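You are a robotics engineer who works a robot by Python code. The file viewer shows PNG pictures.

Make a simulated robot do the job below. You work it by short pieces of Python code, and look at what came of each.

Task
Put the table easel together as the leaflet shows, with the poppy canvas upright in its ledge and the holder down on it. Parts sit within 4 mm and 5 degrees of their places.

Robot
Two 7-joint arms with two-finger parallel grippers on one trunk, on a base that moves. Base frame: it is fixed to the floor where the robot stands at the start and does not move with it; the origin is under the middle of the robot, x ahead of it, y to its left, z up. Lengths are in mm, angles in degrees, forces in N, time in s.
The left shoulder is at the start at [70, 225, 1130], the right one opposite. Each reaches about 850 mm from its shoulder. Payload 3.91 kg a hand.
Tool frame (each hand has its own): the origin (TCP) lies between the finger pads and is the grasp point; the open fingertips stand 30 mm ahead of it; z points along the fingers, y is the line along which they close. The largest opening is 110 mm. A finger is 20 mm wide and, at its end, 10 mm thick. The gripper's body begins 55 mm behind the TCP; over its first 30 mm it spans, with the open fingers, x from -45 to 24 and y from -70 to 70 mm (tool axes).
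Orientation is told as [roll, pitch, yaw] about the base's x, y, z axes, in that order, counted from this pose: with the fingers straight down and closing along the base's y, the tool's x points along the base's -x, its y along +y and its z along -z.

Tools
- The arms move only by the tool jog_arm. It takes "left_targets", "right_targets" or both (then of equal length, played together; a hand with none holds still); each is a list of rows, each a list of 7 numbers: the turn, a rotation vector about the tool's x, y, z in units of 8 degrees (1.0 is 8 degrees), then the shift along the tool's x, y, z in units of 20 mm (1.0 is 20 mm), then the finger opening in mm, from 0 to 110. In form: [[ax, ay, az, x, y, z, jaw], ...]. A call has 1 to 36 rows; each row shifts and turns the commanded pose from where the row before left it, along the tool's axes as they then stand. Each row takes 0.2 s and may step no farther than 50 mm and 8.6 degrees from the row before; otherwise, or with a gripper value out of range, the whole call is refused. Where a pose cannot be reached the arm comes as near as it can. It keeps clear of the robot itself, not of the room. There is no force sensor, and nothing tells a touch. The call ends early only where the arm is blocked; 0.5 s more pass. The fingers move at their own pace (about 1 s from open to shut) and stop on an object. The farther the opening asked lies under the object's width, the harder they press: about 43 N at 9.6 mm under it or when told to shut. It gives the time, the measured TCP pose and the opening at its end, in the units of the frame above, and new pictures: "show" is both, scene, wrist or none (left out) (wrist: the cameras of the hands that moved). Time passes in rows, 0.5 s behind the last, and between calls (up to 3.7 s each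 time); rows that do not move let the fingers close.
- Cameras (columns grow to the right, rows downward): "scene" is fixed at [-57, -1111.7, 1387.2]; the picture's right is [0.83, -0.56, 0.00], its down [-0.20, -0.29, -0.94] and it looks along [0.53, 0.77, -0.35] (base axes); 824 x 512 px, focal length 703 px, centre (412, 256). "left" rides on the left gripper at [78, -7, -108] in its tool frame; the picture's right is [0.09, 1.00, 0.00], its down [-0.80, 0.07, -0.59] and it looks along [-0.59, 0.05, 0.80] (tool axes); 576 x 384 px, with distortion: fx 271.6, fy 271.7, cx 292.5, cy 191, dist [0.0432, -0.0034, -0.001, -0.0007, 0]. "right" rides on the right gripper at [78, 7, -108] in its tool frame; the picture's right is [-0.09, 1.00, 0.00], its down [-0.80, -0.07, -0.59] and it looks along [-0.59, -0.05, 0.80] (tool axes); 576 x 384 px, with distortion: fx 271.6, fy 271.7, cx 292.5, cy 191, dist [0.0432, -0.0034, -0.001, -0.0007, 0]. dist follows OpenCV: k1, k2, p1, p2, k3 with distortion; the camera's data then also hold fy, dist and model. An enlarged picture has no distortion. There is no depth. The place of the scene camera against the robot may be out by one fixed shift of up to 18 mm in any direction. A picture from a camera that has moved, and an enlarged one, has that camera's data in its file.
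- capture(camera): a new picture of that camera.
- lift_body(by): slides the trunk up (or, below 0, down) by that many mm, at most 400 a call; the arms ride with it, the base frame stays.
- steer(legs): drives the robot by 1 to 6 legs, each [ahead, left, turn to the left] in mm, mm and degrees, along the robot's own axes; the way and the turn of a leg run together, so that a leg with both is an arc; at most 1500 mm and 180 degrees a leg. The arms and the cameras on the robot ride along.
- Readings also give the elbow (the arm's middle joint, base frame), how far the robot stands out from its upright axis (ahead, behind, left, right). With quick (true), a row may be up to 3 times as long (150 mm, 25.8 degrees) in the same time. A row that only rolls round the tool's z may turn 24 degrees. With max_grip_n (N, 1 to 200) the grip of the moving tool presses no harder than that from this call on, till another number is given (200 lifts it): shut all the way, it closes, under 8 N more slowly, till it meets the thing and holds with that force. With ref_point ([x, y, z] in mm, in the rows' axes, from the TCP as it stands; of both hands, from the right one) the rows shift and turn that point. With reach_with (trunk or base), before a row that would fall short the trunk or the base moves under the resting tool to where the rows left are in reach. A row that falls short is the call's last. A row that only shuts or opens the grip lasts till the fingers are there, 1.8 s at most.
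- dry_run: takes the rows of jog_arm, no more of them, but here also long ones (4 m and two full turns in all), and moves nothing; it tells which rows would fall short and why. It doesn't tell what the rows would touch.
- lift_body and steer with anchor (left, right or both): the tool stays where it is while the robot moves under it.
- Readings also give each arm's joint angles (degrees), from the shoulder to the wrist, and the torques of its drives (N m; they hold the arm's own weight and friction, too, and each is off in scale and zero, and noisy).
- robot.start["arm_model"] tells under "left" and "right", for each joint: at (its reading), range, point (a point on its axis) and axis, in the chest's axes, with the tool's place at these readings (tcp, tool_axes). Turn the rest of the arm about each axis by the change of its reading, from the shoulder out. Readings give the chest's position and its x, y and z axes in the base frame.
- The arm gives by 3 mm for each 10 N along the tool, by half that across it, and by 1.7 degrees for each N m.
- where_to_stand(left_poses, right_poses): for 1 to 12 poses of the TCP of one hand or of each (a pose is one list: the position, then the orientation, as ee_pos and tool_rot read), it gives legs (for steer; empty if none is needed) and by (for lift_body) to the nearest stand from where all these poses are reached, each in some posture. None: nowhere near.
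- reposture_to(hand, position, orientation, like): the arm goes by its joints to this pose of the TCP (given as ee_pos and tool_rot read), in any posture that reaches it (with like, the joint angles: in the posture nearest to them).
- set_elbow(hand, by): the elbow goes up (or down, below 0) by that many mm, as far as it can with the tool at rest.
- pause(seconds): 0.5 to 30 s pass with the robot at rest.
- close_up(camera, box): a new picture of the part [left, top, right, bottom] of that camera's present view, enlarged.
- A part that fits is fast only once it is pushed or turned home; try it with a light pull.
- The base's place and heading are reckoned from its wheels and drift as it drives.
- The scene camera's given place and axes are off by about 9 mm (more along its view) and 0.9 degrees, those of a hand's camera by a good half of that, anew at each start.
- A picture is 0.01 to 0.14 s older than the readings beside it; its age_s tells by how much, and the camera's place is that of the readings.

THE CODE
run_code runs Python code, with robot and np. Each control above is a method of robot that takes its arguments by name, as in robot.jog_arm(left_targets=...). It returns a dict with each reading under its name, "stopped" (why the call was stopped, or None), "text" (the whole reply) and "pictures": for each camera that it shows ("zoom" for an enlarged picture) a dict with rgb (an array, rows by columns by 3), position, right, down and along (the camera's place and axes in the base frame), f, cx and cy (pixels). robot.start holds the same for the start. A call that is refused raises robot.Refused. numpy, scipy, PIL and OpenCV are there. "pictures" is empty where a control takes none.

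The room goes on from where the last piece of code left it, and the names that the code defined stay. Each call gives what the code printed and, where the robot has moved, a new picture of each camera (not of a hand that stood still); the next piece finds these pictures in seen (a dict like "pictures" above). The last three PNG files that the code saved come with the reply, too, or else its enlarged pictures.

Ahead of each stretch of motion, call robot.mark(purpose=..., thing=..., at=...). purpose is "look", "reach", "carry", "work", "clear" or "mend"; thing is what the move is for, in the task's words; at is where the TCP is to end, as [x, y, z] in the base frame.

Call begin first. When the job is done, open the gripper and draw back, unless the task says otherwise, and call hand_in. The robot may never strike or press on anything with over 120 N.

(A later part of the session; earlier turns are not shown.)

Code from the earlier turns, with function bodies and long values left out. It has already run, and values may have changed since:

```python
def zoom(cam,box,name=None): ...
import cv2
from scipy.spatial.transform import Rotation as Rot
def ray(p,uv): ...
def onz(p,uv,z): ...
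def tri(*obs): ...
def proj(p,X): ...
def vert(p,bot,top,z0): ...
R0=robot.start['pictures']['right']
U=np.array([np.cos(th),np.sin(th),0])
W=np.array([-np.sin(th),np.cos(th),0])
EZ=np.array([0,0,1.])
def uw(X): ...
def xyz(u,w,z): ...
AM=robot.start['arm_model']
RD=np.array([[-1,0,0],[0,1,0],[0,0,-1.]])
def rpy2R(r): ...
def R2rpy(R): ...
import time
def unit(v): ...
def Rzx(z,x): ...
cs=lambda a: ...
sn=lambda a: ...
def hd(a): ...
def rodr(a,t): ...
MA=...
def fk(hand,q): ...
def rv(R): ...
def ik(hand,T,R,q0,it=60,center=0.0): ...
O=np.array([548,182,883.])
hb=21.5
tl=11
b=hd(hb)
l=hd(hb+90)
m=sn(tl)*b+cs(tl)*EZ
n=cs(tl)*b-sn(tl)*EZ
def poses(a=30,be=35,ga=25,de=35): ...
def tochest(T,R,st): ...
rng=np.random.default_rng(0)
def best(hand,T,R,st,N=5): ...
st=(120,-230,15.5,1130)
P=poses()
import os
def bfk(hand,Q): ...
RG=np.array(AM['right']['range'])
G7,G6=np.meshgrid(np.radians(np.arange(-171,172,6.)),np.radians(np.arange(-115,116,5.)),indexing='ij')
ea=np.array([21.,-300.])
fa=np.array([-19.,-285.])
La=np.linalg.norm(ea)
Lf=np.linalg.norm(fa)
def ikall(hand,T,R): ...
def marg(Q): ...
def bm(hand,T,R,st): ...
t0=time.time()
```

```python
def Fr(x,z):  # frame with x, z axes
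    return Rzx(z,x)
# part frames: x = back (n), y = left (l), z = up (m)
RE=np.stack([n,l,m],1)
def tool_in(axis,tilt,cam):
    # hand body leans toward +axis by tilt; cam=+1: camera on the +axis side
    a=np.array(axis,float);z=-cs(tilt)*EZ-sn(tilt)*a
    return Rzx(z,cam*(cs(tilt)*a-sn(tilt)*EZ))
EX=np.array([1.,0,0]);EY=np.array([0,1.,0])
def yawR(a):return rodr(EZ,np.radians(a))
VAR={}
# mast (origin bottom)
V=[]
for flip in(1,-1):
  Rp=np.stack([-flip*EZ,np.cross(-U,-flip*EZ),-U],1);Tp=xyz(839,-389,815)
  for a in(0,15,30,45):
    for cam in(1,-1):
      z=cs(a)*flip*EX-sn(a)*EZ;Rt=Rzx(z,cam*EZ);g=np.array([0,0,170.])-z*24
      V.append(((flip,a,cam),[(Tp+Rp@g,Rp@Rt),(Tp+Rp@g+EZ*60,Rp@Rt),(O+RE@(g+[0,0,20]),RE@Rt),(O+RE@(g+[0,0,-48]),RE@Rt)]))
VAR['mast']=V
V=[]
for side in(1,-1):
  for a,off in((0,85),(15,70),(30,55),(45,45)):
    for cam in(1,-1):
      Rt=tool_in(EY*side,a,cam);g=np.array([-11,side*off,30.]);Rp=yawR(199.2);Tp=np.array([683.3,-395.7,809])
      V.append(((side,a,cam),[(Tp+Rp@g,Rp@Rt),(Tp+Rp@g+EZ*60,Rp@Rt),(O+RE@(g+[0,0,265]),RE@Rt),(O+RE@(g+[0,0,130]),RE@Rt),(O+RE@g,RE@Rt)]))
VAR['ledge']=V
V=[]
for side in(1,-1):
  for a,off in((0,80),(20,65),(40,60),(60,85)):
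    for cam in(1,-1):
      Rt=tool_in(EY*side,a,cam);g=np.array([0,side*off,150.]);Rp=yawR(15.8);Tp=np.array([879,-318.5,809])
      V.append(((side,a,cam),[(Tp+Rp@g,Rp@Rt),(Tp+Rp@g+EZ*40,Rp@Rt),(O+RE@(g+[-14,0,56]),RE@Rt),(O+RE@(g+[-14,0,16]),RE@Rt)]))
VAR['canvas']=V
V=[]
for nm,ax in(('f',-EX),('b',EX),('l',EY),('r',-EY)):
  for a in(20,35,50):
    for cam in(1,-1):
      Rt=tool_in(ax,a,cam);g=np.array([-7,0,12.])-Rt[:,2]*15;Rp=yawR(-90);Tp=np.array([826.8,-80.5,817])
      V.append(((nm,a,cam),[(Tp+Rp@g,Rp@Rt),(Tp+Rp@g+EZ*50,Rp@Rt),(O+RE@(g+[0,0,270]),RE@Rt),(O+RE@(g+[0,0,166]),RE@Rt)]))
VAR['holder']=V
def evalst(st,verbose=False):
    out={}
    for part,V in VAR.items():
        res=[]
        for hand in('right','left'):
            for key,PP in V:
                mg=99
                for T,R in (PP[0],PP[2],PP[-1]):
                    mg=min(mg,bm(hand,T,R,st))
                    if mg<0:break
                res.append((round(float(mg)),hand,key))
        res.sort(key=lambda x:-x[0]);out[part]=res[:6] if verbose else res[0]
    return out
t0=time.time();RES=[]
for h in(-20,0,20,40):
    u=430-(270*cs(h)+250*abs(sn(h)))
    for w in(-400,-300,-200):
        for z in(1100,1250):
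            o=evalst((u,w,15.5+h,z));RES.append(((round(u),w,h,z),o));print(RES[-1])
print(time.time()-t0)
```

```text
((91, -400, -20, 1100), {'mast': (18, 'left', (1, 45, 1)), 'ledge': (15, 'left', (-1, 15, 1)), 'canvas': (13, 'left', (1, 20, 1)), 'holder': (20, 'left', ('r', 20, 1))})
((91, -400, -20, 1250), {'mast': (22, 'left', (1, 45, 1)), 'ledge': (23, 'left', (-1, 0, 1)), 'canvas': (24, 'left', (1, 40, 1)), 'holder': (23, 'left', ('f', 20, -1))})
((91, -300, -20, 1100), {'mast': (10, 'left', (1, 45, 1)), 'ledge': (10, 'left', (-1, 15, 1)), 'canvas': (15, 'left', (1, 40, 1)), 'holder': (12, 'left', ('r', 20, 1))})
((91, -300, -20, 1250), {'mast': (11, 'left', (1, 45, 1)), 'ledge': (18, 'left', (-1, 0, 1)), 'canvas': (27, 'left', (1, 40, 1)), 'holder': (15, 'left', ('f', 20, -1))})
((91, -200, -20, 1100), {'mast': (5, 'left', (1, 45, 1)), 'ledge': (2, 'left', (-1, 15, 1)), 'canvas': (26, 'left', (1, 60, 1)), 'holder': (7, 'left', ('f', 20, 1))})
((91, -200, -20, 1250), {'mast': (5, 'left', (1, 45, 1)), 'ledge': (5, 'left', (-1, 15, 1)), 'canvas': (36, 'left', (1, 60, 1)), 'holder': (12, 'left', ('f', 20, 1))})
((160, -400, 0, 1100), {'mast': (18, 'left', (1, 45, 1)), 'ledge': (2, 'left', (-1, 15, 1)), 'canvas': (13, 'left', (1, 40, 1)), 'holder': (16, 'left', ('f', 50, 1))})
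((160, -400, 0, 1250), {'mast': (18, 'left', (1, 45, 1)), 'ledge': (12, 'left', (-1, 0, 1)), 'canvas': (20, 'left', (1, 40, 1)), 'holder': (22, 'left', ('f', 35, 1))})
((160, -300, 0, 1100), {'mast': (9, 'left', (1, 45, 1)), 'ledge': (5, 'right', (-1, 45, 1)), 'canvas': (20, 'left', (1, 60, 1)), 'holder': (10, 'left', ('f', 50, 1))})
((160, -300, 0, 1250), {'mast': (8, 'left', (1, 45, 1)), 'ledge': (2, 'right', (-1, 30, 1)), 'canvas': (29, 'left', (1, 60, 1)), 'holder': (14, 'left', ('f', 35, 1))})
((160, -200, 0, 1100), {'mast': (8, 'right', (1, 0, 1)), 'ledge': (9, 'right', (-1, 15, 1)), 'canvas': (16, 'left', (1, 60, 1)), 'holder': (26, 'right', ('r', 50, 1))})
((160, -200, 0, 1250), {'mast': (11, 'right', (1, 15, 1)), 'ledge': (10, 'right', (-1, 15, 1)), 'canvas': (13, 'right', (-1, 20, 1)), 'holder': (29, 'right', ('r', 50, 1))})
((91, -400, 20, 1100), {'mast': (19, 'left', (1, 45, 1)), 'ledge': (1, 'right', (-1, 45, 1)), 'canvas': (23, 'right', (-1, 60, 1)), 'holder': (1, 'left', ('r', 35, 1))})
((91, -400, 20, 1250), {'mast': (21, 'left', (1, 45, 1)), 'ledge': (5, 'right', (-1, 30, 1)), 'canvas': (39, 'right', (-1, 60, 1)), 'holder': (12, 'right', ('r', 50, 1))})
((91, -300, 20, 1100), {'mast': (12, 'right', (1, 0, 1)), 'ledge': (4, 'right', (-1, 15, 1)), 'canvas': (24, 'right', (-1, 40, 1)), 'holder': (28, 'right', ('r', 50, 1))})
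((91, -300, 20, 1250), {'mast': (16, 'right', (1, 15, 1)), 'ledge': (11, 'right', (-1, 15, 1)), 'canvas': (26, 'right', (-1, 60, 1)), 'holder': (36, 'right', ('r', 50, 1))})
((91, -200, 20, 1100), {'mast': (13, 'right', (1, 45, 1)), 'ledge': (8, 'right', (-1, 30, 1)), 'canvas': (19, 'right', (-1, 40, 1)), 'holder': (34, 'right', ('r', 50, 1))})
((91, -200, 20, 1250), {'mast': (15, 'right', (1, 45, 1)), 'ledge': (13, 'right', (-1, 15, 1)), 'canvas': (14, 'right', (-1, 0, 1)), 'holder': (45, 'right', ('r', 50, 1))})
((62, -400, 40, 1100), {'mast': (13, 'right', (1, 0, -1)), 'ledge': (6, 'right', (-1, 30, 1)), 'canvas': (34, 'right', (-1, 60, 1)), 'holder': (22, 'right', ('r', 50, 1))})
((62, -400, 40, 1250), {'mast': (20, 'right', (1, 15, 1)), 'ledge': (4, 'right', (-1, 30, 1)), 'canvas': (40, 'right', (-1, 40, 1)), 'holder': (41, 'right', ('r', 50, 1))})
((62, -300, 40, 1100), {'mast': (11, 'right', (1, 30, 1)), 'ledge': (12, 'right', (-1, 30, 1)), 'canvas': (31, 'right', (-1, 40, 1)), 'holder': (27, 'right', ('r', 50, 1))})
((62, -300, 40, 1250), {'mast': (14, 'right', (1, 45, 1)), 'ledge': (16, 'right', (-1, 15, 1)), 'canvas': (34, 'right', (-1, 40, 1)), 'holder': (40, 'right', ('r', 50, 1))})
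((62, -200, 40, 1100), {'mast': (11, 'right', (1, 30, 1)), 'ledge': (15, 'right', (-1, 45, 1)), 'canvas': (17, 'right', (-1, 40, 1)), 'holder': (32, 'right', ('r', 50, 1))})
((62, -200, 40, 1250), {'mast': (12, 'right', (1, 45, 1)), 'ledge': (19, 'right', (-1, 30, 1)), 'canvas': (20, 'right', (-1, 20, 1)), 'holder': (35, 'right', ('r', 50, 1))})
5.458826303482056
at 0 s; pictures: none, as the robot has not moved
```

```python
def mastv(a,cam=1,gz=150):
    flip=1;Rp=np.stack([-flip*EZ,np.cross(-U,-flip*EZ),-U],1);Tp=xyz(839,-389,815)
    z=cs(a)*flip*EX-sn(a)*EZ;Rt=Rzx(z,cam*EZ);g=np.array([0,0,gz])-z*24
    return [(Tp+Rp@g,Rp@Rt),(Tp+Rp@g+EZ*60,Rp@Rt),(O+RE@(g+[0,0,20]),RE@Rt),(O+RE@(g+[0,0,-48]),RE@Rt)]
VAR['mast']=[((a,),mastv(a)) for a in (40,)]
def ev2(u,w,h,hand,zs=(1150,1250,1350,1430)):
    out={}
    for part,V in VAR.items():
        res=[]
        for key,PP in V:
            for z in zs:
                mg=99
                for T,R in (PP[0],PP[2],PP[-1]):
                    Q=ikall(hand,*tochest(T,R,(u,w,15.5+h,z)));Q=Q[Q[:,1]<90]
                    mg=min(mg,marg(Q).max() if len(Q) else -99)
                    if mg<0:break
                res.append((round(float(mg)),z,key))
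        res.sort(key=lambda x:-x[0]);out[part]=res[0]
    return out
for h in(-30,-15,0,15):
    for du in (0,50):
      u=430-(270*cs(h)+250*abs(sn(h)))-du
      for w in(-650,-550,-450):
        print(round(u),w,h,ev2(u,w,h,'left'))
```

```text
71 -650 -30 {'mast': (31, 1430, (40,)), 'ledge': (42, 1350, (-1, 45, 1)), 'canvas': (28, 1430, (-1, 20, 1)), 'holder': (44, 1250, ('r', 50, 1))}
71 -550 -30 {'mast': (30, 1430, (40,)), 'ledge': (39, 1430, (-1, 30, 1)), 'canvas': (25, 1350, (-1, 0, -1)), 'holder': (44, 1250, ('r', 35, 1))}
71 -450 -30 {'mast': (34, 1430, (40,)), 'ledge': (33, 1250, (-1, 15, 1)), 'canvas': (23, 1350, (-1, 0, 1)), 'holder': (38, 1350, ('r', 20, 1))}
21 -650 -30 {'mast': (36, 1350, (40,)), 'ledge': (42, 1350, (-1, 45, 1)), 'canvas': (25, 1350, (-1, 20, 1)), 'holder': (49, 1250, ('r', 50, 1))}
21 -550 -30 {'mast': (37, 1430, (40,)), 'ledge': (41, 1430, (-1, 45, 1)), 'canvas': (27, 1350, (-1, 0, 1)), 'holder': (45, 1250, ('r', 35, 1))}
21 -450 -30 {'mast': (35, 1430, (40,)), 'ledge': (32, 1250, (-1, 30, 1)), 'canvas': (25, 1350, (1, 0, 1)), 'holder': (38, 1350, ('r', 35, 1))}
104 -650 -15 {'mast': (37, 1430, (40,)), 'ledge': (39, 1430, (-1, 30, 1)), 'canvas': (25, 1430, (-1, 20, 1)), 'holder': (43, 1250, ('r', 35, 1))}
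104 -550 -15 {'mast': (31, 1430, (40,)), 'ledge': (32, 1250, (-1, 15, 1)), 'canvas': (20, 1430, (1, 0, 1)), 'holder': (38, 1250, ('r', 20, 1))}
104 -450 -15 {'mast': (29, 1430, (40,)), 'ledge': (25, 1430, (-1, 0, -1)), 'canvas': (23, 1350, (1, 0, 1)), 'holder': (27, 1350, ('r', 20, 1))}
54 -650 -15 {'mast': (43, 1430, (40,)), 'ledge': (40, 1350, (-1, 45, 1)), 'canvas': (16, 1250, (-1, 20, 1)), 'holder': (43, 1350, ('r', 50, 1))}
54 -550 -15 {'mast': (37, 1430, (40,)), 'ledge': (33, 1430, (-1, 30, 1)), 'canvas': (16, 1250, (-1, 0, 1)), 'holder': (35, 1350, ('r', 35, 1))}
54 -450 -15 {'mast': (33, 1430, (40,)), 'ledge': (26, 1430, (-1, 15, 1)), 'canvas': (21, 1250, (1, 0, 1)), 'holder': (30, 1350, ('r', 20, 1))}
160 -650 0 {'mast': (37, 1430, (40,)), 'ledge': (30, 1430, (-1, 15, 1)), 'canvas': (17, 1250, (-1, 0, 1)), 'holder': (31, 1430, ('r', 35, 1))}
160 -550 0 {'mast': (33, 1430, (40,)), 'ledge': (21, 1430, (-1, 0, 1)), 'canvas': (16, 1250, (1, 0, 1)), 'holder': (26, 1430, ('r', 20, 1))}
160 -450 0 {'mast': (34, 1430, (40,)), 'ledge': (16, 1350, (-1, 0, 1)), 'canvas': (11, 1250, (1, 0, 1)), 'holder': (21, 1250, ('f', 20, -1))}
110 -650 0 {'mast': (57, 1430, (40,)), 'ledge': (32, 1430, (-1, 30, 1)), 'canvas': (9, 1250, (-1, 20, 1)), 'holder': (34, 1350, ('r', 35, 1))}
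110 -550 0 {'mast': (41, 1430, (40,)), 'ledge': (24, 1430, (-1, 15, 1)), 'canvas': (13, 1350, (1, 0, 1)), 'holder': (27, 1350, ('r', 20, 1))}
110 -450 0 {'mast': (37, 1430, (40,)), 'ledge': (15, 1430, (-1, 0, 1)), 'canvas': (7, 1250, (1, 0, 1)), 'holder': (18, 1150, ('f', 20, -1))}
104 -650 15 {'mast': (44, 1350, (40,)), 'ledge': (23, 1250, (-1, 45, 1)), 'canvas': (-99, 1150, (1, 0, 1)), 'holder': (21, 1250, ('r', 50, 1))}
104 -550 15 {'mast': (40, 1350, (40,)), 'ledge': (13, 1430, (-1, 15, 1)), 'canvas': (-1, 1150, (1, 20, 1)), 'holder': (12, 1150, ('r', 35, 1))}
104 -450 15 {'mast': (32, 1250, (40,)), 'ledge': (7, 1350, (-1, 15, 1)), 'canvas': (-99, 1150, (1, 0, 1)), 'holder': (5, 1150, ('r', 20, -1))}
54 -650 15 {'mast': (41, 1350, (40,)), 'ledge': (-3, 1250, (1, 30, 1)), 'canvas': (-99, 1150, (1, 0, 1)), 'holder': (-99, 1150, ('f', 20, 1))}
54 -550 15 {'mast': (35, 1250, (40,)), 'ledge': (17, 1250, (-1, 45, 1)), 'canvas': (-99, 1150, (1, 0, 1)), 'holder': (16, 1150, ('r', 50, 1))}
54 -450 15 {'mast': (26, 1250, (40,)), 'ledge': (9, 1350, (-1, 45, 1)), 'canvas': (-99, 1150, (1, 0, 1)), 'holder': (9, 1150, ('r', 35, 1))}
at 0 s; pictures: none, as the robot has not moved
```

```python
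def ledgev(a,off,cam=-1,side=-1):
    Rt=tool_in(EY*side,a,cam);g=np.array([-11,side*off,30.]);Rp=yawR(199.2);Tp=np.array([683.3,-395.7,809])
    return [(Tp+Rp@g,Rp@Rt),(Tp+Rp@g+EZ*60,Rp@Rt),(O+RE@(g+[0,0,265]),RE@Rt),(O+RE@(g+[0,0,130]),RE@Rt),(O+RE@g,RE@Rt)]
def canvv(a,off,cam=-1,side=-1):
    Rt=tool_in(EY*side,a,cam);g=np.array([0,side*off,150.]);Rp=yawR(15.8);Tp=np.array([879,-318.5,809])
    return [(Tp+Rp@g,Rp@Rt),(Tp+Rp@g+EZ*40,Rp@Rt),(O+RE@(g+[-14,0,56]),RE@Rt),(O+RE@(g+[-14,0,16]),RE@Rt)]
def holdv(ax,a,cam):
    Rt=tool_in(ax,a,cam);g=np.array([-7,0,12.])-Rt[:,2]*15;Rp=yawR(-90);Tp=np.array([826.8,-80.5,817])
    return [(Tp+Rp@g,Rp@Rt),(Tp+Rp@g+EZ*50,Rp@Rt),(O+RE@(g+[0,0,270]),RE@Rt),(O+RE@(g+[0,0,166]),RE@Rt)]
C={'m40':mastv(40),'l25':ledgev(25,70),'l35':ledgev(35,55),'c0':canvv(0,80,1),'c15':canvv(15,65,1),'c30':canvv(30,55,1),'cL0':canvv(0,80,1,1),'hf35':holdv(-EX,35,-1),'hr35':holdv(-EY,35,-1)}
def mg1(T,R,st,hand='left'):
    Q=ikall(hand,*tochest(T,R,st));Q=Q[Q[:,1]<90];return marg(Q).max() if len(Q) else -99
print(list(C))
for h in(-30,-42):
  for u in(20,60):
    for w in(-380,-450,-520):
      for z in(1300,1380):
        st=(u,w,15.5+h,z)
        print(h,u,w,z,[int(min(mg1(T,R,st) for T,R in PP)) for PP in C.values()])
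print('bin',uw(onz(R0,(85,205),0)),uw(onz(R0,(20,150),0)))
```

```text
['m40', 'l25', 'l35', 'c0', 'c15', 'c30', 'cL0', 'hf35', 'hr35']
-30 20 -380 1300 [28, 25, 22, -99, -99, -99, 22, -99, 28]
-30 20 -380 1380 [29, 26, 24, -99, -99, -99, 13, -99, 28]
-30 20 -450 1300 [29, 33, 30, -99, -99, -99, 15, -99, 36]
-30 20 -450 1380 [34, 31, 32, -99, -99, -99, 17, -99, 37]
-30 20 -520 1300 [26, 32, 36, 21, 9, -99, 17, -99, 40]
-30 20 -520 1380 [31, 30, 33, -99, -99, -99, 16, -99, 38]
-30 60 -380 1300 [22, 23, 18, -99, -99, -99, 14, 21, 25]
-30 60 -380 1380 [27, 23, 20, -99, -99, -99, 26, -99, 26]
-30 60 -450 1300 [26, 30, 27, 19, -99, -99, 16, 13, 33]
-30 60 -450 1380 [29, 30, 28, -99, -99, -99, 18, -99, 35]
-30 60 -520 1300 [23, 33, 34, 14, 13, 7, 19, -99, 43]
-30 60 -520 1380 [29, 31, 35, 23, 22, -99, 18, -99, 37]
-42 20 -380 1300 [23, 32, 32, -99, -99, -99, 13, -99, 39]
-42 20 -380 1380 [30, 29, 32, -99, -99, -99, 25, -99, 39]
-42 20 -450 1300 [21, 32, 34, 22, 16, -99, 8, -99, 44]
-42 20 -450 1380 [25, 27, 31, 19, -99, -99, 18, -99, 39]
-42 20 -520 1300 [15, 29, 28, 16, 13, 5, 12, -99, 38]
-42 20 -520 1380 [25, 29, 32, 27, 23, -99, -99, -99, 38]
-42 60 -380 1300 [20, 31, 30, 21, 15, -99, 16, 19, 35]
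-42 60 -380 1380 [22, 28, 28, 14, -99, -99, 21, -99, 39]
-42 60 -450 1300 [17, 29, 30, 15, 9, 4, 13, 16, 39]
-42 60 -450 1380 [20, 29, 30, 26, 22, -99, 21, -99, 38]
-42 60 -520 1300 [11, 21, 24, 18, 19, 18, 5, -99, 34]
-42 60 -520 1380 [20, 27, 31, 20, 20, 13, 15, -99, 39]
bin [  723.1 -1760.3     0. ] [  351.3 -1776.4     0. ]
at 0 s; pictures: none, as the robot has not moved
```

```python
C={'m40':mastv(40),'l25':ledgev(25,70),'l35':ledgev(35,55),'c0':canvv(0,80,1),'cL0':canvv(0,80,1,1),'cL12':canvv(12,68,1,1),'cL25':canvv(25,55,1,1),'hf35':holdv(-EX,35,-1),'hr35':holdv(-EY,35,-1)}
for st in [(55,-390,15.5-35,1350),(55,-330,15.5-35,1350)]:
  print(st)
  for k,PP in C.items():
    for T,R in (PP[0],PP[2],PP[-1]):
        Q=ikall('left',*tochest(T,R,st));Q=Q[Q[:,1]<90]
        if len(Q):
            j=marg(Q).argmax();print(k,Q[j].round(),round(marg(Q)[j]),bfk('left',Q[j:j+1])[2][0,3])
        else:print(k,'none')
```

```text
(55, -390, -19.5, 1350)
m40 [ -0.  36. -29.  88.  12. -54.  63.] 56 [  83.6  395.8 -247. ]
m40 [138.  42. 100. 115.  55. -20. -31.] 29 [209.4 440.6 154.2]
m40 [137.  54. 108. 111.  51. -25. -36.] 33 [182.3 478.3 114.8]
l25 [  54.   54.  -94.   90.  -31.  -10. -117.] 53 [ 222.3  455.7 -114.3]
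l25 [130.   7. 115. 101.  21.  48.  87.] 30 [296.5 281.9 185.2]
l25 [ 77.   6. 116.  90.  50.  11. 123.] 29 [354.1 273.4 -72.1]
l35 [  47.   55.  -89.   89.  -21.   -5. -123.] 49 [ 203.3  460.6 -127.9]
l35 [128.   5. 120. 103.   6.  45.  81.] 27 [304.6 270.4 177.9]
l35 [ 77.   3. 120.  91.  38.  16. 123.] 26 [355.7 259.7 -73.5]
c0 none
c0 [127.  25. 113.  96.  47.  40. -84.] 34 [280.  370.  154.8]
c0 [117.  26. 114.  95.  53.  32. -81.] 31 [302.4 372.3 114.7]
cL0 [ 46.  13.  14.  43. -59. -91. -15.] 24 [ 289.1  299.7 -187.5]
cL0 [132.  49. 103.  74.  49.  48.  87.] 35 [203.3 465.5 118.8]
cL0 [128.  52. 108.  74.  44.  45.  84.] 39 [203.5 473.2 101.8]
cL12 [  86.   36. -117.   50.  -55.   23.   57.] 29 [318.7 387.2 -23.6]
cL12 [144.  58. 101.  66.  57.  57.  93.] 26 [152.  491.3 112. ]
cL12 [141.  61. 106.  67.  50.  55.  87.] 29 [152.6 496.9  97.1]
cL25 [  83.   43. -111.   56.  -44.   25.   57.] 36 [294.2 418.5 -35. ]
cL25 [162.  72.  96.  50.  74.  69. 111.] 8 [ 90.1 517.4  69.1]
cL25 [155.  74. 101.  53.  66.  65. 102.] 15 [ 97.  519.   58.6]
hf35 none
hf35 [140.  24.  91. 109.  56.  10. -12.] 28 [237.9 367.6 202.2]
hf35 [140.  36. 102. 111.  44.  -0. -21.] 30 [216.4 418.4 175.4]
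hr35 [ 31.  64. -67.  74. -17. -21. -81.] 67 [ 149.4  487.9 -121. ]
hr35 [124.  10. 113. 100.  14.  43.  81.] 33 [312.8 295.2 157.6]
hr35 [102.  10. 112.  99.  33.  29.  99.] 33 [353.8 294.4  54.5]
(55, -330, -19.5, 1350)
m40 [ 12.  34. -42.  82.  12. -59.  69.] 56 [ 132.7  382.6 -247.4]
m40 [123.  30. 108. 123.  61. -30. -23.] 21 [280.5 390.7 131.5]
m40 [117.  40. 119. 119.  56. -37. -27.] 25 [264.7 431.6  93. ]
l25 [  59.   44.  -99.   83.  -33.  -10. -111.] 48 [ 263.7  418.2 -119.4]
l25 [132.   1. 121. 105.  20.  50.  93.] 24 [295.  245.7 194.3]
l25 [ 86.   0. 125.  95.  42.  16. 123.] 22 [364.6 244.6 -31.7]
l35 [  54.   46.  -96.   83.  -21.   -6. -117.] 51 [ 246.5  426.2 -132.6]
l35 [130.  -2. 125. 106.   6.  49.  87.] 21 [303.3 233.7 185. ]
l35 [ 85.  -2. 128.  94.  30.  22. 123.] 19 [364.5 232.3 -37. ]
c0 none
c0 [122.  15. 114. 101.  55.  35. -75.] 29 [312.  320.9 144.9]
c0 [117.  17. 118. 101.  53.  30. -76.] 29 [320.8 329.1 122.2]
cL0 [ 53.  11.   4.  33. -49. -85. -17.] 30 [ 313.3  285.4 -160.4]
cL0 [131.  39. 106.  86.  46.  44.  87.] 38 [237.1 429.5 140.5]
cL0 [125.  41. 110.  86.  46.  39.  87.] 37 [244.6 438.4 115.7]
cL12 [ 48.  10.  15.  40. -51. -81. -21.] 33 [ 299.6  280.8 -181.1]
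cL12 [138.  47. 105.  80.  56.  50.  93.] 28 [196.3 459.8 136.9]
cL12 [136.  50. 110.  81.  49.  47.  87.] 34 [193.5 469.1 122.4]
cL25 [  81.   33. -108.   45.  -47.   25.   57.] 37 [324.1 372.8 -47.1]
cL25 [150.  58. 103.  72.  63.  58.  99.] 20 [140.8 489.9 122.8]
cL25 [146.  61. 107.  73.  58.  55.  94.] 24 [144.2 496.9 104. ]
hf35 none
hf35 [138.  14.  96. 118.  53.   8.  -9.] 26 [257.8 318.9 212.4]
hf35 [123.  23. 106. 118.  55. -10. -11.] 26 [293.4 362.  142.3]
hr35 [ 45.  59. -81.  72. -19. -25. -74.] 65 [ 190.3  471.3 -120.9]
hr35 [130.   4. 122. 104.   4.  46.  81.] 25 [301.3 265.1 183.4]
hr35 [109.   3. 120. 104.  23.  33.  99.] 26 [350.8 260.4  90.9]
at 0 s; pictures: none, as the robot has not moved
```

```python
def rowsfor(p0,R0,poses_,jaw):
    rows=[];p=np.array(p0,float);R=R0
    for i,(T,Rn) in enumerate(poses_):
        w=np.degrees(Rot.from_matrix(R.T@Rn).as_rotvec())/8;d=R.T@(T-p)/20
        j=jaw[i] if hasattr(jaw,'__len__') else jaw
        rows.append([float(x) for x in np.r_[w,d,j]]);p=np.array(T,float);R=Rn
    return rows
def virt(T,R,st):
    t,r=tochest(T,R,st);return t+np.array([4.1,-1.6,1128.7]),r
def interp(A,B,N,via=None):
    (p0,R0),(p1,R1)=A,B
    w=Rot.from_matrix(R0.T@R1).as_rotvec() if via is None else via
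    return [(p0+(p1-p0)*s,R0@Rot.from_rotvec(w*s).as_matrix()) for s in np.linspace(0,1,N+1)[1:]]
def rollpath(A,B,N,sign):
    # swing the tool's z the short way, roll about it in the given sense
    (p0,R0),(p1,R1)=A,B
    ax=np.cross(R0[:,2],R1[:,2]);an=np.arctan2(np.linalg.norm(ax),R0[:,2]@R1[:,2]);ax=unit(ax) if an>1e-6 else EZ
    M=(rodr(ax,an)@R0).T@R1;ro=np.arctan2(M[1,0],M[0,0])
    if sign and np.sign(ro)!=sign:ro+=sign*2*np.pi
    return [(p0+(p1-p0)*s,rodr(ax,an*s)@R0@rodr(EZ,ro*s)) for s in np.linspace(0,1,N+1)[1:]]
p0=np.array(robot.start['left_ee_pos']);Rs=rpy2R(robot.start['left_tool_rot'])
st=(55,-360,-19.5,1350)
PP=[virt(T,R,st) for T,R in C['m40']]
up=(PP[0][0]+EZ*200,PP[0][1])
for sg in(1,-1):
    path=interp((p0,Rs),PP[1],4)+[PP[0],up]+rollpath(up,PP[2],10,sg)+[PP[3]]
    r=robot.dry_run(left_targets=rowsfor(p0,Rs,path,60));print(r['text']);print(r.keys())
```

```text
every row is in reach
dict_keys(['stopped', 'text', 'every row is in reach', 'pictures'])
left hand would fall short: row 13 (row 13: joint 5, 7 at its end (1 is at the shoulder); short by 37.0 mm and 15.0 degrees; another posture of the arm reaches the last pose; with reach_with the robot looks for a place from which the rows are in reach)
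dict_keys(['stopped', 'text', 'left hand would fall short', 'pictures'])
at 0 s; pictures: scene
```

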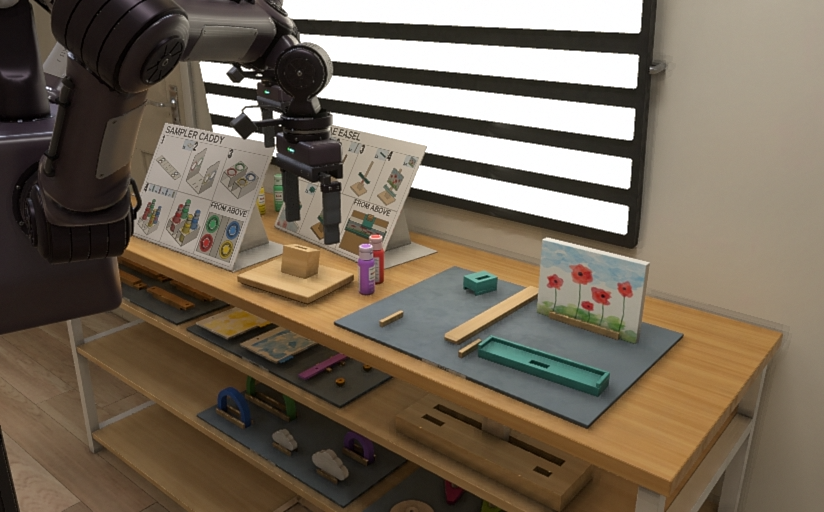

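```python
def test(path):
    try:
        r=robot.dry_run(left_targets=rowsfor(p0,Rs,path,60));return r['text'][:150]
    except robot.Refused as e:return 'REF '+str(e)[:100]
C['cL18']=canvv(18,60,1,1);C['cL18m']=canvv(18,75,-1,1);C['l35p']=ledgev(35,45,1);C['hr35p']=holdv(-EY,35,1);C['hf25']=holdv(-EX,25,-1)
for st in[(55,-360,-19.5,1350)]:
  for k in['l25','l35','l35p','cL0','cL18','cL18m','hr35','hr35p','hf25']:
    PP=[virt(T,R,st) for T,R in C[k]];up=(PP[0][0]+EZ*200,PP[0][1])
    for s0 in(1,-1):
      for sg in(1,-1):
        path=rollpath((p0,Rs),PP[1],5,s0)+[PP[0],up]+rollpath(up,PP[2],8,sg)+[PP[-1]]
        print(k,s0,sg,test(path))
```

```text
l25 1 1 left hand would fall short: row 11, 12, 13, 14, 15, 16 (row 11: joint 7 at its end (1 is at the shoulder); short by 56.0 mm and 21.0 degrees; another 
l25 1 -1 left hand would fall short: row 12, 13, 14, 15, 16 (row 12: joint 3, 5 at its end (1 is at the shoulder); short by 51.0 mm and 20.0 degrees; another p
l25 -1 1 left hand would fall short: row 2, 3, 4, 5, 6, 7, 8, 9, 10, 11, 12, 13, 14, 15, 16 (row 2: joint 5, 7 at its end (1 is at the shoulder); short by 89.0
l25 -1 -1 left hand would fall short: row 2, 3, 4, 5, 6, 7, 8, 9, 10, 11, 12, 13, 14, 15, 16 (row 2: joint 5, 7 at its end (1 is at the shoulder); short by 89.0
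l35 1 1 left hand would fall short: row 11, 12, 13, 14, 15, 16 (row 11: joint 7 at its end (1 is at the shoulder); short by 62.0 mm and 23.0 degrees; another 
l35 1 -1 left hand would fall short: row 12, 13, 14, 15, 16 (row 12: joint 3, 5 at its end (1 is at the shoulder); short by 55.0 mm and 20.0 degrees; another p
l35 -1 1 left hand would fall short: row 2, 3, 4, 5, 6, 7, 8, 9, 10, 11, 12, 13, 14, 15, 16 (row 2: joint 5, 7 at its end (1 is at the shoulder); short by 89.0
l35 -1 -1 left hand would fall short: row 2, 3, 4, 5, 6, 7, 8, 9, 10, 11, 12, 13, 14, 15, 16 (row 2: joint 5, 7 at its end (1 is at the shoulder); short by 89.0
l35p 1 1 left hand would fall short: row 12, 13, 14, 15, 16 (row 12: joint 3, 5 at its end (1 is at the shoulder); short by 56.0 mm and 20.0 degrees; another p
l35p 1 -1 left hand would fall short: row 12, 13, 14, 15, 16 (row 12: joint 3, 5 at its end (1 is at the shoulder); short by 57.0 mm and 20.0 degrees; another p
l35p -1 1 left hand would fall short: row 1, 2, 3, 4, 12, 13, 14, 15, 16 (row 1: joint 5, 7 at its end (1 is at the shoulder); short by 47.0 mm and 32.0 degrees
l35p -1 -1 left hand would fall short: row 1, 2, 3, 4, 12, 13, 14, 15, 16 (row 1: joint 5, 7 at its end (1 is at the shoulder); short by 47.0 mm and 32.0 degrees
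cL0 1 1 left hand would fall short: row 11, 12, 13, 14, 15, 16 (row 11: joint 3, 5 at its end (1 is at the shoulder); short by 33.0 mm and 19.0 degrees; anoth
cL0 1 -1 left hand would fall short: row 11, 12, 13, 14, 15, 16 (row 11: joint 3, 5 at its end (1 is at the shoulder); short by 36.0 mm and 1.0 degrees; anothe
cL0 -1 1 left hand would fall short: row 1, 2, 3, 4, 11, 12, 13, 14, 15, 16 (row 1: joint 5, 7 at its end (1 is at the shoulder); short by 34.0 mm and 26.0 deg
cL0 -1 -1 left hand would fall short: row 1, 2, 3, 4, 11, 12, 13, 14, 15, 16 (row 1: joint 5, 7 at its end (1 is at the shoulder); short by 34.0 mm and 26.0 deg
cL18 1 1 left hand would fall short: row 11, 12, 13, 14, 15, 16 (row 11: joint 3, 5 at its end (1 is at the shoulder); short by 5.0 mm and 2.0 degrees; another
cL18 1 -1 left hand would fall short: row 11, 12, 13, 14, 15, 16 (row 11: joint 3, 5 at its end (1 is at the shoulder); short by 6.0 mm and 0.0 degrees; another
cL18 -1 1 left hand would fall short: row 1, 2, 3, 4, 11, 12, 13, 14, 15, 16 (row 1: joint 5, 7 at its end (1 is at the shoulder); short by 35.0 mm and 27.0 deg
cL18 -1 -1 left hand would fall short: row 1, 2, 3, 4, 11, 12, 13, 14, 15, 16 (row 1: joint 5, 7 at its end (1 is at the shoulder); short by 35.0 mm and 27.0 deg
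cL18m 1 1 left hand would fall short: row 9, 10, 11, 12, 13, 14, 15, 16 (row 9: joint 3, 7 at its end (1 is at the shoulder); short by 50.0 mm and 29.0 degrees;
cL18m 1 -1 left hand would fall short: row 11, 12, 13, 14, 15, 16 (row 11: joint 3, 5 at its end (1 is at the shoulder); short by 19.0 mm and 0.0 degrees; anothe
cL18m -1 1 left hand would fall short: row 2, 3, 4, 5, 6, 7, 8, 9, 11, 12, 13, 14, 15, 16 (row 2: joint 5, 7 at its end (1 is at the shoulder); short by 41.0 mm 
cL18m -1 -1 left hand would fall short: row 2, 3, 4, 5, 6, 7, 8, 9, 10, 11, 12, 13, 14, 15, 16 (row 2: joint 5, 7 at its end (1 is at the shoulder); short by 41.0
hr35 1 1 left hand would fall short: row 11, 12, 13, 14, 15, 16 (row 11: joint 3, 5 at its end (1 is at the shoulder); short by 23.0 mm and 15.0 degrees; anoth
hr35 1 -1 left hand would fall short: row 11, 12, 13, 14, 15, 16 (row 11: joint 3, 5 at its end (1 is at the shoulder); short by 23.0 mm and 7.0 degrees; anothe
hr35 -1 1 left hand would fall short: row 1, 2, 3, 4, 5, 6, 7, 8, 9, 10, 11, 12, 13, 14, 15, 16 (row 1: joint 5, 7 at its end (1 is at the shoulder); short by 2
hr35 -1 -1 left hand would fall short: row 1, 2, 3, 4, 5, 6, 7, 8, 9, 11, 12, 13, 14, 15, 16 (row 1: joint 5, 7 at its end (1 is at the shoulder); short by 23.0 
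hr35p 1 1 left hand would fall short: row 5, 6, 7, 8, 9, 10, 11, 12, 13, 14, 15, 16 (row 5: joint 3, 7 at its end (1 is at the shoulder); short by 75.0 mm and 4
hr35p 1 -1 left hand would fall short: row 5, 6, 7, 8, 9, 10, 11, 12, 13, 14, 15, 16 (row 5: joint 3, 7 at its end (1 is at the shoulder); short by 75.0 mm and 4
hr35p -1 1 left hand would fall short: row 11, 12, 13, 14, 15, 16 (row 11: joint 3, 5 at its end (1 is at the shoulder); short by 23.0 mm and 16.0 degrees; anoth
hr35p -1 -1 left hand would fall short: row 11, 12, 13, 14, 15, 16 (row 11: joint 3, 5 at its end (1 is at the shoulder); short by 23.0 mm and 7.0 degrees; anothe
hf25 1 1 left hand would fall short: row 8, 9, 10, 11, 12, 13, 14 (row 8: joint 3, 7 at its end (1 is at the shoulder); short by 11.0 mm and 7.0 degrees; anoth
hf25 1 -1 left hand would fall short: row 11 (row 11: joint 5 at its end (1 is at the shoulder); short by 19.0 mm and 6.0 degrees; another posture of the arm re
hf25 -1 1 left hand would fall short: row 5, 6, 7, 8, 9, 10, 11, 12, 13, 14, 15, 16 (row 5: joint 7 at its end (1 is at the shoulder); short by 17.0 mm and 3.0 
hf25 -1 -1 left hand would fall short: row 5, 6, 7, 8, 9, 10, 11, 12, 13, 14, 15, 16 (row 5: joint 7 at its end (1 is at the shoulder); short by 17.0 mm and 3.0
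at 0 s; pictures: scene
```

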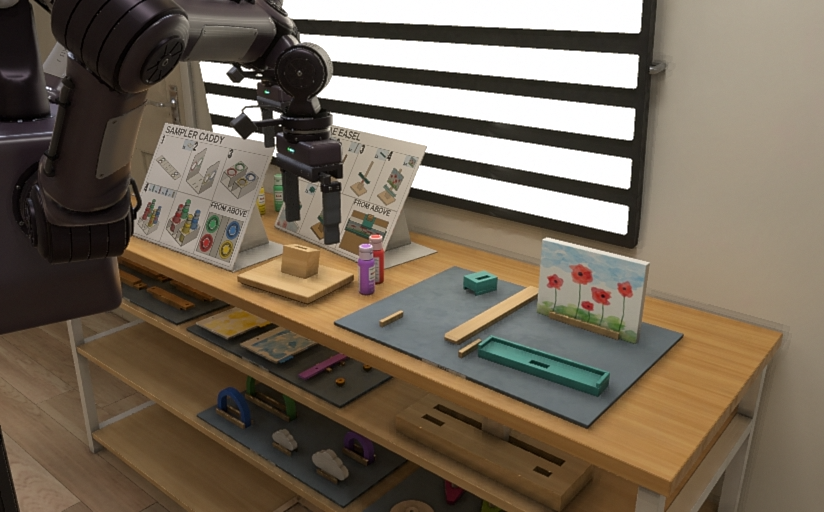

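```python
def mgf(hand,T,R,st):
    Q=ikall(hand,*tochest(T,R,st))
    if not len(Q):return -99
    ok=((Q[:,1]<90)&(Q[:,2]<15))
    if hand=='right':ok|=((Q[:,1]>90)&(Q[:,2]>0))
    Q=Q[ok]
    if not len(Q):return -99
    M=np.minimum(Q-RG[:,0],RG[:,1]-Q)[:,:6]
    return M.min(1).max()
VV={'mast':{a:mastv(a) for a in(40,)},
 'ledge':{(s,a):ledgev(a,o,-1,s) for s in(1,-1) for a,o in((0,85),(15,75),(30,60))},
 'canvas':{(s,a):canvv(a,o,1,s) for s in(1,-1) for a,o in((0,82),(20,60),(40,55))},
 'holder':{(nm,a):holdv(ax,a,-1) for nm,ax in(('f',-EX),('l',EY),('r',-EY)) for a in(25,40)}}
ZS=(1130,1230,1330,1430)
def ev3(u,w,h,hand):
    out={}
    for part,V in VV.items():
        res=[]
        for key,PP in V.items():
            a=[mgf(hand,*PP[0],(u,w,15.5+h,z)) for z in ZS]
            if max(a)<0:res.append((-99,key));continue
            c=[min(mgf(hand,*PP[2],(u,w,15.5+h,z)),mgf(hand,*PP[-1],(u,w,15.5+h,z))) for z in ZS]
            same=np.minimum(a,c)
            res.append((int(min(max(a),max(c))),key,ZS[np.argmax(a)],ZS[np.argmax(c)],int(same.max()),ZS[same.argmax()]))
        res.sort(key=lambda x:-x[0]);out[part]=res[0]
    return out
for hand,hs,ws in(('left',(-45,-20,0),(-500,-400,-300,-200)),('right',(0,20,45,60),(-400,-300,-200,-100))):
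  for h in hs:
    u=425-(265*cs(h)+255*abs(sn(h)))
    for w in ws:
        print(hand,round(u),w,h,list(ev3(u,w,h,hand).values()))
```

```text
left 57 -500 -45 [(-99, 40, 1430, 1130, -99, 1130), (-53, (-1, 0), 1430, 1430, -53, 1430), (4, (1, 0), 1430, 1430, 4, 1430), (-99, ('f', 25), 1330, 1130, -99, 1130)]
left 57 -400 -45 [(-99, 40, 1430, 1130, -99, 1130), (-23, (1, 15), 1430, 1430, -23, 1430), (10, (1, 40), 1430, 1430, 10, 1430), (-99, ('f', 25), 1330, 1130, -99, 1130)]
left 57 -300 -45 [(-152, 40, 1430, 1430, -152, 1430), (-43, (1, 30), 1230, 1430, -99, 1130), (-12, (1, 40), 1330, 1430, -12, 1430), (-99, ('f', 25), 1330, 1130, -99, 1130)]
left 57 -200 -45 [(-130, 40, 1330, 1430, -130, 1430), (-18, (-1, 30), 1330, 1430, -18, 1430), (-57, (1, 40), 1330, 1430, -57, 1430), (-21, ('r', 40), 1330, 1430, -21, 1430)]
left 89 -500 -20 [(-99, 40, 1430, 1130, -99, 1130), (-8, (-1, 0), 1430, 1430, -8, 1430), (5, (1, 0), 1430, 1430, 5, 1430), (-7, ('r', 25), 1330, 1430, -7, 1430)]
left 89 -400 -20 [(-142, 40, 1330, 1430, -142, 1430), (-2, (-1, 0), 1430, 1430, -2, 1430), (13, (1, 40), 1330, 1430, 13, 1430), (-9, ('r', 25), 1330, 1430, -9, 1430)]
left 89 -300 -20 [(-57, 40, 1330, 1330, -57, 1330), (1, (-1, 0), 1230, 1430, 1, 1430), (10, (1, 40), 1230, 1430, -40, 1130), (-5, ('r', 25), 1330, 1430, -5, 1430)]
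left 89 -200 -20 [(0, 40, 1230, 1230, 0, 1230), (5, (-1, 0), 1130, 1430, 2, 1330), (14, (1, 40), 1130, 1430, -99, 1130), (12, ('f', 40), 1130, 1430, -23, 1130)]
left 160 -500 0 [(-141, 40, 1330, 1430, -141, 1430), (3, (-1, 0), 1430, 1430, 3, 1430), (8, (1, 0), 1330, 1430, 8, 1430), (9, ('f', 25), 1230, 1430, -3, 1330)]
left 160 -400 0 [(-42, 40, 1230, 1330, -42, 1330), (6, (-1, 0), 1230, 1430, 6, 1430), (11, (1, 20), 1130, 1430, 4, 1430), (7, ('f', 25), 1230, 1430, -3, 1330)]
left 160 -300 0 [(19, 40, 1230, 1430, 14, 1430), (6, (-1, 15), 1130, 1430, 3, 1430), (16, (1, 40), 1130, 1430, 7, 1330), (17, ('f', 40), 1130, 1430, 0, 1230)]
left 160 -200 0 [(12, 40, 1230, 1430, 4, 1330), (3, (-1, 30), 1130, 1430, -3, 1330), (-99, (1, 0)), (14, ('f', 40), 1130, 1430, 7, 1230)]
right 160 -400 0 [(-99, 40, 1230, 1130, -99, 1130), (-99, (1, 0), 1430, 1130, -99, 1130), (-11, (-1, 40), 1330, 1230, -11, 1230), (-99, ('f', 25))]
right 160 -300 0 [(-12, 40, 1330, 1330, -12, 1330), (2, (-1, 30), 1430, 1230, 2, 1230), (12, (-1, 40), 1330, 1230, 12, 1230), (0, ('r', 40), 1230, 1230, 0, 1230)]
right 160 -200 0 [(9, 40, 1430, 1430, 9, 1430), (23, (-1, 30), 1430, 1330, 19, 1330), (16, (-1, 20), 1330, 1230, 16, 1330), (21, ('r', 40), 1230, 1330, 21, 1330)]
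right 160 -100 0 [(28, 40, 1430, 1430, 28, 1430), (35, (-1, 30), 1430, 1230, 33, 1430), (18, (-1, 0), 1330, 1330, 18, 1330), (39, ('r', 40), 1330, 1330, 39, 1330)]
right 89 -400 20 [(-14, 40, 1330, 1230, -14, 1230), (5, (-1, 30), 1430, 1230, 5, 1230), (17, (-1, 40), 1330, 1230, 17, 1230), (1, ('r', 40), 1230, 1330, 1, 1330)]
right 89 -300 20 [(10, 40, 1430, 1330, 10, 1330), (28, (-1, 30), 1430, 1330, 16, 1430), (28, (-1, 40), 1330, 1230, 28, 1330), (28, ('r', 40), 1330, 1330, 28, 1330)]
right 89 -200 20 [(29, 40, 1430, 1430, 29, 1430), (33, (-1, 30), 1430, 1430, 33, 1430), (16, (-1, 0), 1330, 1430, 16, 1330), (40, ('r', 40), 1330, 1430, 40, 1430)]
right 89 -100 20 [(30, 40, 1430, 1430, 30, 1430), (31, (-1, 30), 1430, 1430, 31, 1430), (13, (1, 0), 1430, 1330, 13, 1330), (40, ('r', 40), 1330, 1430, 40, 1430)]
right 57 -400 45 [(24, 40, 1430, 1330, 24, 1330), (29, (-1, 30), 1430, 1430, 29, 1430), (40, (-1, 40), 1430, 1430, 40, 1430), (40, ('r', 40), 1330, 1430, 36, 1330)]
right 57 -300 45 [(28, 40, 1430, 1430, 28, 1430), (32, (-1, 30), 1430, 1430, 32, 1430), (41, (-1, 40), 1330, 1430, 39, 1330), (39, ('r', 40), 1330, 1430, 39, 1430)]
right 57 -200 45 [(25, 40, 1430, 1430, 25, 1430), (30, (-1, 30), 1430, 1430, 30, 1430), (22, (-1, 20), 1330, 1430, 22, 1330), (34, ('r', 40), 1330, 1430, 34, 1430)]
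right 57 -100 45 [(28, 40, 1430, 1430, 28, 1430), (37, (-1, 30), 1430, 1430, 37, 1430), (18, (1, 0), 1430, 1430, 18, 1430), (35, ('r', 40), 1330, 1330, 35, 1330)]
right 72 -400 60 [(27, 40, 1430, 1430, 27, 1430), (32, (-1, 30), 1430, 1430, 32, 1430), (30, (-1, 40), 1430, 1430, 30, 1430), (42, ('r', 40), 1430, 1430, 42, 1430)]
right 72 -300 60 [(21, 40, 1430, 1430, 21, 1430), (34, (-1, 30), 1430, 1330, 27, 1430), (27, (-1, 20), 1430, 1430, 27, 1430), (36, ('r', 40), 1430, 1430, 36, 1430)]
right 72 -200 60 [(24, 40, 1430, 1430, 24, 1430), (23, (-1, 15), 1430, 1430, 23, 1430), (23, (-1, 0), 1330, 1330, 23, 1330), (33, ('r', 25), 1430, 1430, 33, 1430)]
right 72 -100 60 [(17, 40, 1430, 1430, 17, 1430), (16, (1, 0), 1230, 1430, 13, 1330), (18, (1, 0), 1430, 1330, 14, 1430), (20, ('f', 25), 1330, 1430, 12, 1330)]
at 0 s; pictures: none, as the robot has not moved
```

```python
p0=np.array(robot.start['right_ee_pos']);Rs=rpy2R(robot.start['right_tool_rot'])
def test(path):
    try:
        r=robot.dry_run(right_targets=rowsfor(p0,Rs,path,60));return r['text'][:170].replace('right hand would fall short','').replace('(1 is at the shoulder)','')
    except robot.Refused as e:return 'REF '+str(e)[:100]
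C={'m40':mastv(40),'l30':ledgev(30,62),'l30p':ledgev(30,45,1),'c25p':canvv(25,58,1),'c25m':canvv(25,65,-1),'hr35':holdv(-EY,35,-1),'hr35p':holdv(-EY,35,1),'hf30':holdv(-EX,30,-1)}
st=(62,-280,48,1400)
for k,PP in C.items():
    for T,R in (PP[0],PP[2],PP[-1]):
        Q=ikall('right',*tochest(T,R,st));o=[]
        for sel in((Q[:,1]<90)&(Q[:,2]<15),(Q[:,1]>90)):
            q=Q[sel]
            if len(q):j=marg(q).argmax();o.append((q[j].round(),round(marg(q)[j])))
        print(k,o)
for k in C:
    PP=[virt(T,R,st) for T,R in C[k]];up=(PP[0][0]+EZ*200,PP[0][1])
    for s0 in(1,-1):
      for sg in(1,-1):
        path=rollpath((p0,Rs),PP[1],5,s0)+[PP[0],up]+rollpath(up,PP[2],8,sg)+[PP[-1]]
        print(k,s0,sg,test(path))
```

```text
m40 [(array([ -2.,  49., -39.,  82.,   7., -41.,  81.]), 62), (array([173., 137., 152.,  82.,   8., -40.,  71.]), -5)]
m40 [(array([ 49.,   6., -53.,  72., -52., -86., -57.]), 29), (array([-97., 179.,  78.,  64., -76., -40.,  -1.]), -32)]
m40 [(array([ 43.,   8., -63.,  71., -17., -81., -81.]), 31), (array([-108.,  179.,   82.,   59.,  -68.,  -49.,   -9.]), -42)]
l30 [(array([ -12.,   21.,   -7.,   82.,   53.,  -84., -105.]), 31), (array([178., 140., 167.,  76., -75., -74.,  21.]), -20)]
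l30 [(array([ 101.,   32., -108.,   73.,  -53.,   31.,  -99.]), 31), (array([-70., 151.,  54.,  77., -36.,  38., -87.]), -4)]
l30 [(array([  65.,   24.,  -98.,   57.,  -41.,   15., -117.]), 43), (array([-92., 172.,  19.,  62.,  15.,  25., -63.]), -26)]
l30p [(array([-13.,  20.,  -3.,  83.,  50., -83.,  75.]), 32), (array([ 177.,  136.,  165.,   77.,  -74.,  -70., -159.]), -18)]
l30p [(array([ 105.,   28., -116.,   72.,  -45.,   35.,   87.]), 31), (array([-71., 153.,  56.,  74., -37.,  38.,  93.]), -6)]
l30p [(array([ 65.,  21., -98.,  53., -42.,  16.,  63.]), 42), (array([-94., 173.,  21.,  59.,  13.,  26., 117.]), -28)]
c25p [(array([  67.,   63., -121.,   29.,  -36.,   60.,   25.]), 26), (array([-103.,  115.,   29.,   38.,    7.,   60.,   63.]), -37)]
c25p [(array([  94.,   27., -112.,   71.,  -49.,   27.,   81.]), 35), (array([-77., 156.,  51.,  74., -33.,  33.,  93.]), -11)]
c25p [(array([  90.,   26., -114.,   70.,  -45.,   25.,   81.]), 33), (array([-78., 160.,  42.,  74., -22.,  32.,  99.]), -13)]
c25m [(array([  69.,   64., -128.,   31.,  -26.,   61., -147.]), 19), (array([-105.,  114.,   34.,   36.,    1.,   61., -123.]), -39)]
c25m [(array([  94.,   28., -113.,   72.,  -48.,   26.,  -99.]), 34), (array([-73., 158.,  43.,  77., -24.,  35., -81.]), -11)]
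c25m [(array([  91.,   27., -115.,   71.,  -44.,   25.,  -99.]), 32), (array([-78., 159.,  41.,  75., -21.,  32., -81.]), -12)]
hr35 [(array([ 27.,  29., -41.,  53.,  -6., -52., -93.]), 51), (array([-104.,  175.,   -1.,   51.,  -21.,   -2.,   39.]), -38)]
hr35 [(array([ 100.,   25., -112.,   68.,  -42.,   33.,  -93.]), 35), (array([-73., 157.,  54.,  71., -27.,  38., -81.]), -10)]
hr35 [(array([  87.,   25., -108.,   66.,  -39.,   25.,  -99.]), 39), (array([-80., 162.,  43.,  70., -10.,  32., -75.]), -15)]
hr35p [(array([ 27.,  29., -41.,  53.,  -6., -52.,  87.]), 51), (array([-104.,  175.,   -1.,   51.,  -21.,   -2., -141.]), -38)]
hr35p [(array([ 100.,   25., -112.,   68.,  -42.,   33.,   87.]), 35), (array([-73., 157.,  54.,  71., -27.,  38.,  99.]), -10)]
hr35p [(array([  87.,   25., -108.,   66.,  -39.,   25.,   81.]), 39), (array([-80., 162.,  43.,  70., -10.,  32., 105.]), -15)]
hf30 []
hf30 [(array([ 112.,   -5., -129.,   60.,  -65.,   20.,    2.]), 18), (array([-86., 179.,  89.,  49., -87., -15., -16.]), -32)]
hf30 [(array([  98.,   -4., -124.,   58.,  -64.,    5.,    2.]), 19), (array([-97., 179.,  87.,  51., -78., -22., -15.]), -32)]
m40 1 1 : row 5, 6, 7, 8, 9, 10, 11, 12, 13, 14, 15, 16 (row 5: joint 1, 7 at its end ; short by 84.0 mm and 9.0 degrees; another
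m40 1 -1 : row 5, 6, 7, 10, 11, 12, 13, 14, 15, 16 (row 5: joint 1, 7 at its end ; short by 84.0 mm and 9.0 degrees; another postu
m40 -1 1 : row 5, 6, 7, 10, 11, 12, 13, 14, 15, 16 (row 5: joint 1, 2 at its end ; short by 85.0 mm and 53.0 degrees; another post
m40 -1 -1 : row 5, 6, 7, 8, 9, 10, 11, 12, 13, 14, 15, 16 (row 5: joint 1, 2 at its end ; short by 85.0 mm and 53.0 degrees; anothe
l30 1 1 : row 1, 2, 3, 4, 5, 6, 7, 12, 13, 14, 15, 16 (row 1: joint 5, 7 at its end ; short by 56.0 mm and 33.0 degrees; another 
l30 1 -1 : row 1, 2, 3, 4, 5, 6, 7, 15, 16 (row 1: joint 5, 7 at its end ; short by 56.0 mm and 33.0 degrees; another posture of t
l30 -1 1 : row 5, 6, 7, 12, 13, 14, 15, 16 (row 5: joint 1, 2 at its end ; short by 77.0 mm and 10.0 degrees; another posture of t
l30 -1 -1 : row 5, 6, 7, 15, 16 (row 5: joint 1, 2 at its end ; short by 77.0 mm and 10.0 degrees; another posture of the arm reach
l30p 1 1 : row 2, 3, 4, 5, 6, 7, 8, 9, 10, 11, 14, 15, 16 (row 2: joint 5, 7 at its end ; short by 87.0 mm and 20.0 degrees; anoth
l30p 1 -1 : row 2, 3, 4, 5, 6, 7, 8, 9, 10, 11, 14, 15, 16 (row 2: joint 5, 7 at its end ; short by 87.0 mm and 20.0 degrees; anoth
l30p -1 1 : row 5, 6, 7, 14, 15, 16 (row 5: joint 1, 2 at its end ; short by 74.0 mm and 33.0 degrees; another posture of the arm r
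l30p -1 -1 : row 5, 6, 7, 11, 12, 13, 14, 15, 16 (row 5: joint 1, 2 at its end ; short by 74.0 mm and 33.0 degrees; another posture 
c25p 1 1 : row 1, 2, 3, 4, 5, 6, 7, 10, 11, 12, 13, 14, 15, 16 (row 1: joint 5, 7 at its end ; short by 45.0 mm and 25.0 degrees; 
c25p 1 -1 : row 1, 2, 3, 4, 5, 6, 7, 14, 15, 16 (row 1: joint 5, 7 at its end ; short by 45.0 mm and 25.0 degrees; another posture 
c25p -1 1 : row 5, 6, 7, 10, 11, 12, 13, 14, 15, 16 (row 5: joint 1 at its end ; short by 24.0 mm and 3.0 degrees; another posture 
c25p -1 -1 : row 5, 6, 7, 14, 15, 16 (row 5: joint 1 at its end ; short by 24.0 mm and 3.0 degrees; another posture of the arm reach
c25m 1 1 : row 5, 6, 7, 8, 9, 10, 11, 14, 15, 16 (row 5: joint 7 at its end ; short by 6.0 mm and 1.0 degrees; another posture of 
c25m 1 -1 : row 5, 6, 7, 8, 9, 10, 11, 12, 13, 14, 15, 16 (row 5: joint 7 at its end ; short by 6.0 mm and 1.0 degrees; another pos
c25m -1 1 : row 5, 6, 7, 14, 15, 16 (row 5: joint 1 at its end ; short by 25.0 mm and 11.0 degrees; another posture of the arm reac
c25m -1 -1 : row 5, 6, 7, 14, 15, 16 (row 5: joint 1 at its end ; short by 25.0 mm and 11.0 degrees; another posture of the arm reac
hr35 1 1 : row 1, 2, 3, 4, 5, 6, 7, 8, 9, 11, 12, 13, 14, 15, 16 (row 1: joint 5, 7 at its end ; short by 47.0 mm and 19.0 degrees
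hr35 1 -1 : row 1, 2, 3, 4, 5, 6, 7, 8, 9, 11, 12, 13, 14, 15, 16 (row 1: joint 5, 7 at its end ; short by 47.0 mm and 19.0 degrees
hr35 -1 1 : row 4, 5, 6, 7, 8, 9, 11, 12, 13, 14, 15, 16 (row 4: joint 1, 2 at its end ; short by 42.0 mm and 10.0 degrees; another
hr35 -1 -1 : row 4, 5, 6, 7, 8, 9, 11, 12, 13, 14, 15, 16 (row 4: joint 1, 2 at its end ; short by 42.0 mm and 10.0 degrees; another
hr35p 1 1 : row 4, 5, 6, 7, 8, 9, 10, 11, 12, 13, 14, 15, 16 (row 4: joint 1, 7 at its end ; short by 85.0 mm and 10.0 degrees; ano
hr35p 1 -1 : row 4, 5, 6, 7, 8, 11, 12, 13, 14, 15, 16 (row 4: joint 1, 7 at its end ; short by 85.0 mm and 10.0 degrees; another po
hr35p -1 1 : row 4, 5, 6, 7, 8, 9, 11, 12, 13, 14, 15, 16 (row 4: joint 1, 2 at its end ; short by 43.0 mm and 24.0 degrees; another
hr35p -1 -1 : row 4, 5, 6, 7, 8, 9, 10, 11, 12, 13, 14, 15, 16 (row 4: joint 1, 2 at its end ; short by 43.0 mm and 24.0 degrees; ano
hf30 1 1 : row 1, 2, 3, 4, 5, 6, 7, 8, 9, 10, 11, 12, 13, 14, 15, 16 (row 1: joint 5, 7 at its end ; short by 61.0 mm and 35.0 deg
hf30 1 -1 : row 1, 2, 3, 4, 5, 6, 7, 8, 9, 10, 11, 12, 13, 14, 15, 16 (row 1: joint 5, 7 at its end ; short by 61.0 mm and 35.0 deg
hf30 -1 1 : row 3, 4, 5, 6, 7, 8, 9, 10, 11, 12, 13, 14, 15, 16 (row 3: joint 1, 2 at its end ; short by 19.0 mm and 2.0 degrees; a
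hf30 -1 -1 : row 3, 4, 5, 6, 7, 8, 9, 10, 11, 12, 13, 14, 15, 16 (row 3: joint 1, 2 at its end ; short by 19.0 mm and 2.0 degrees; a
at 0 s; pictures: scene
```

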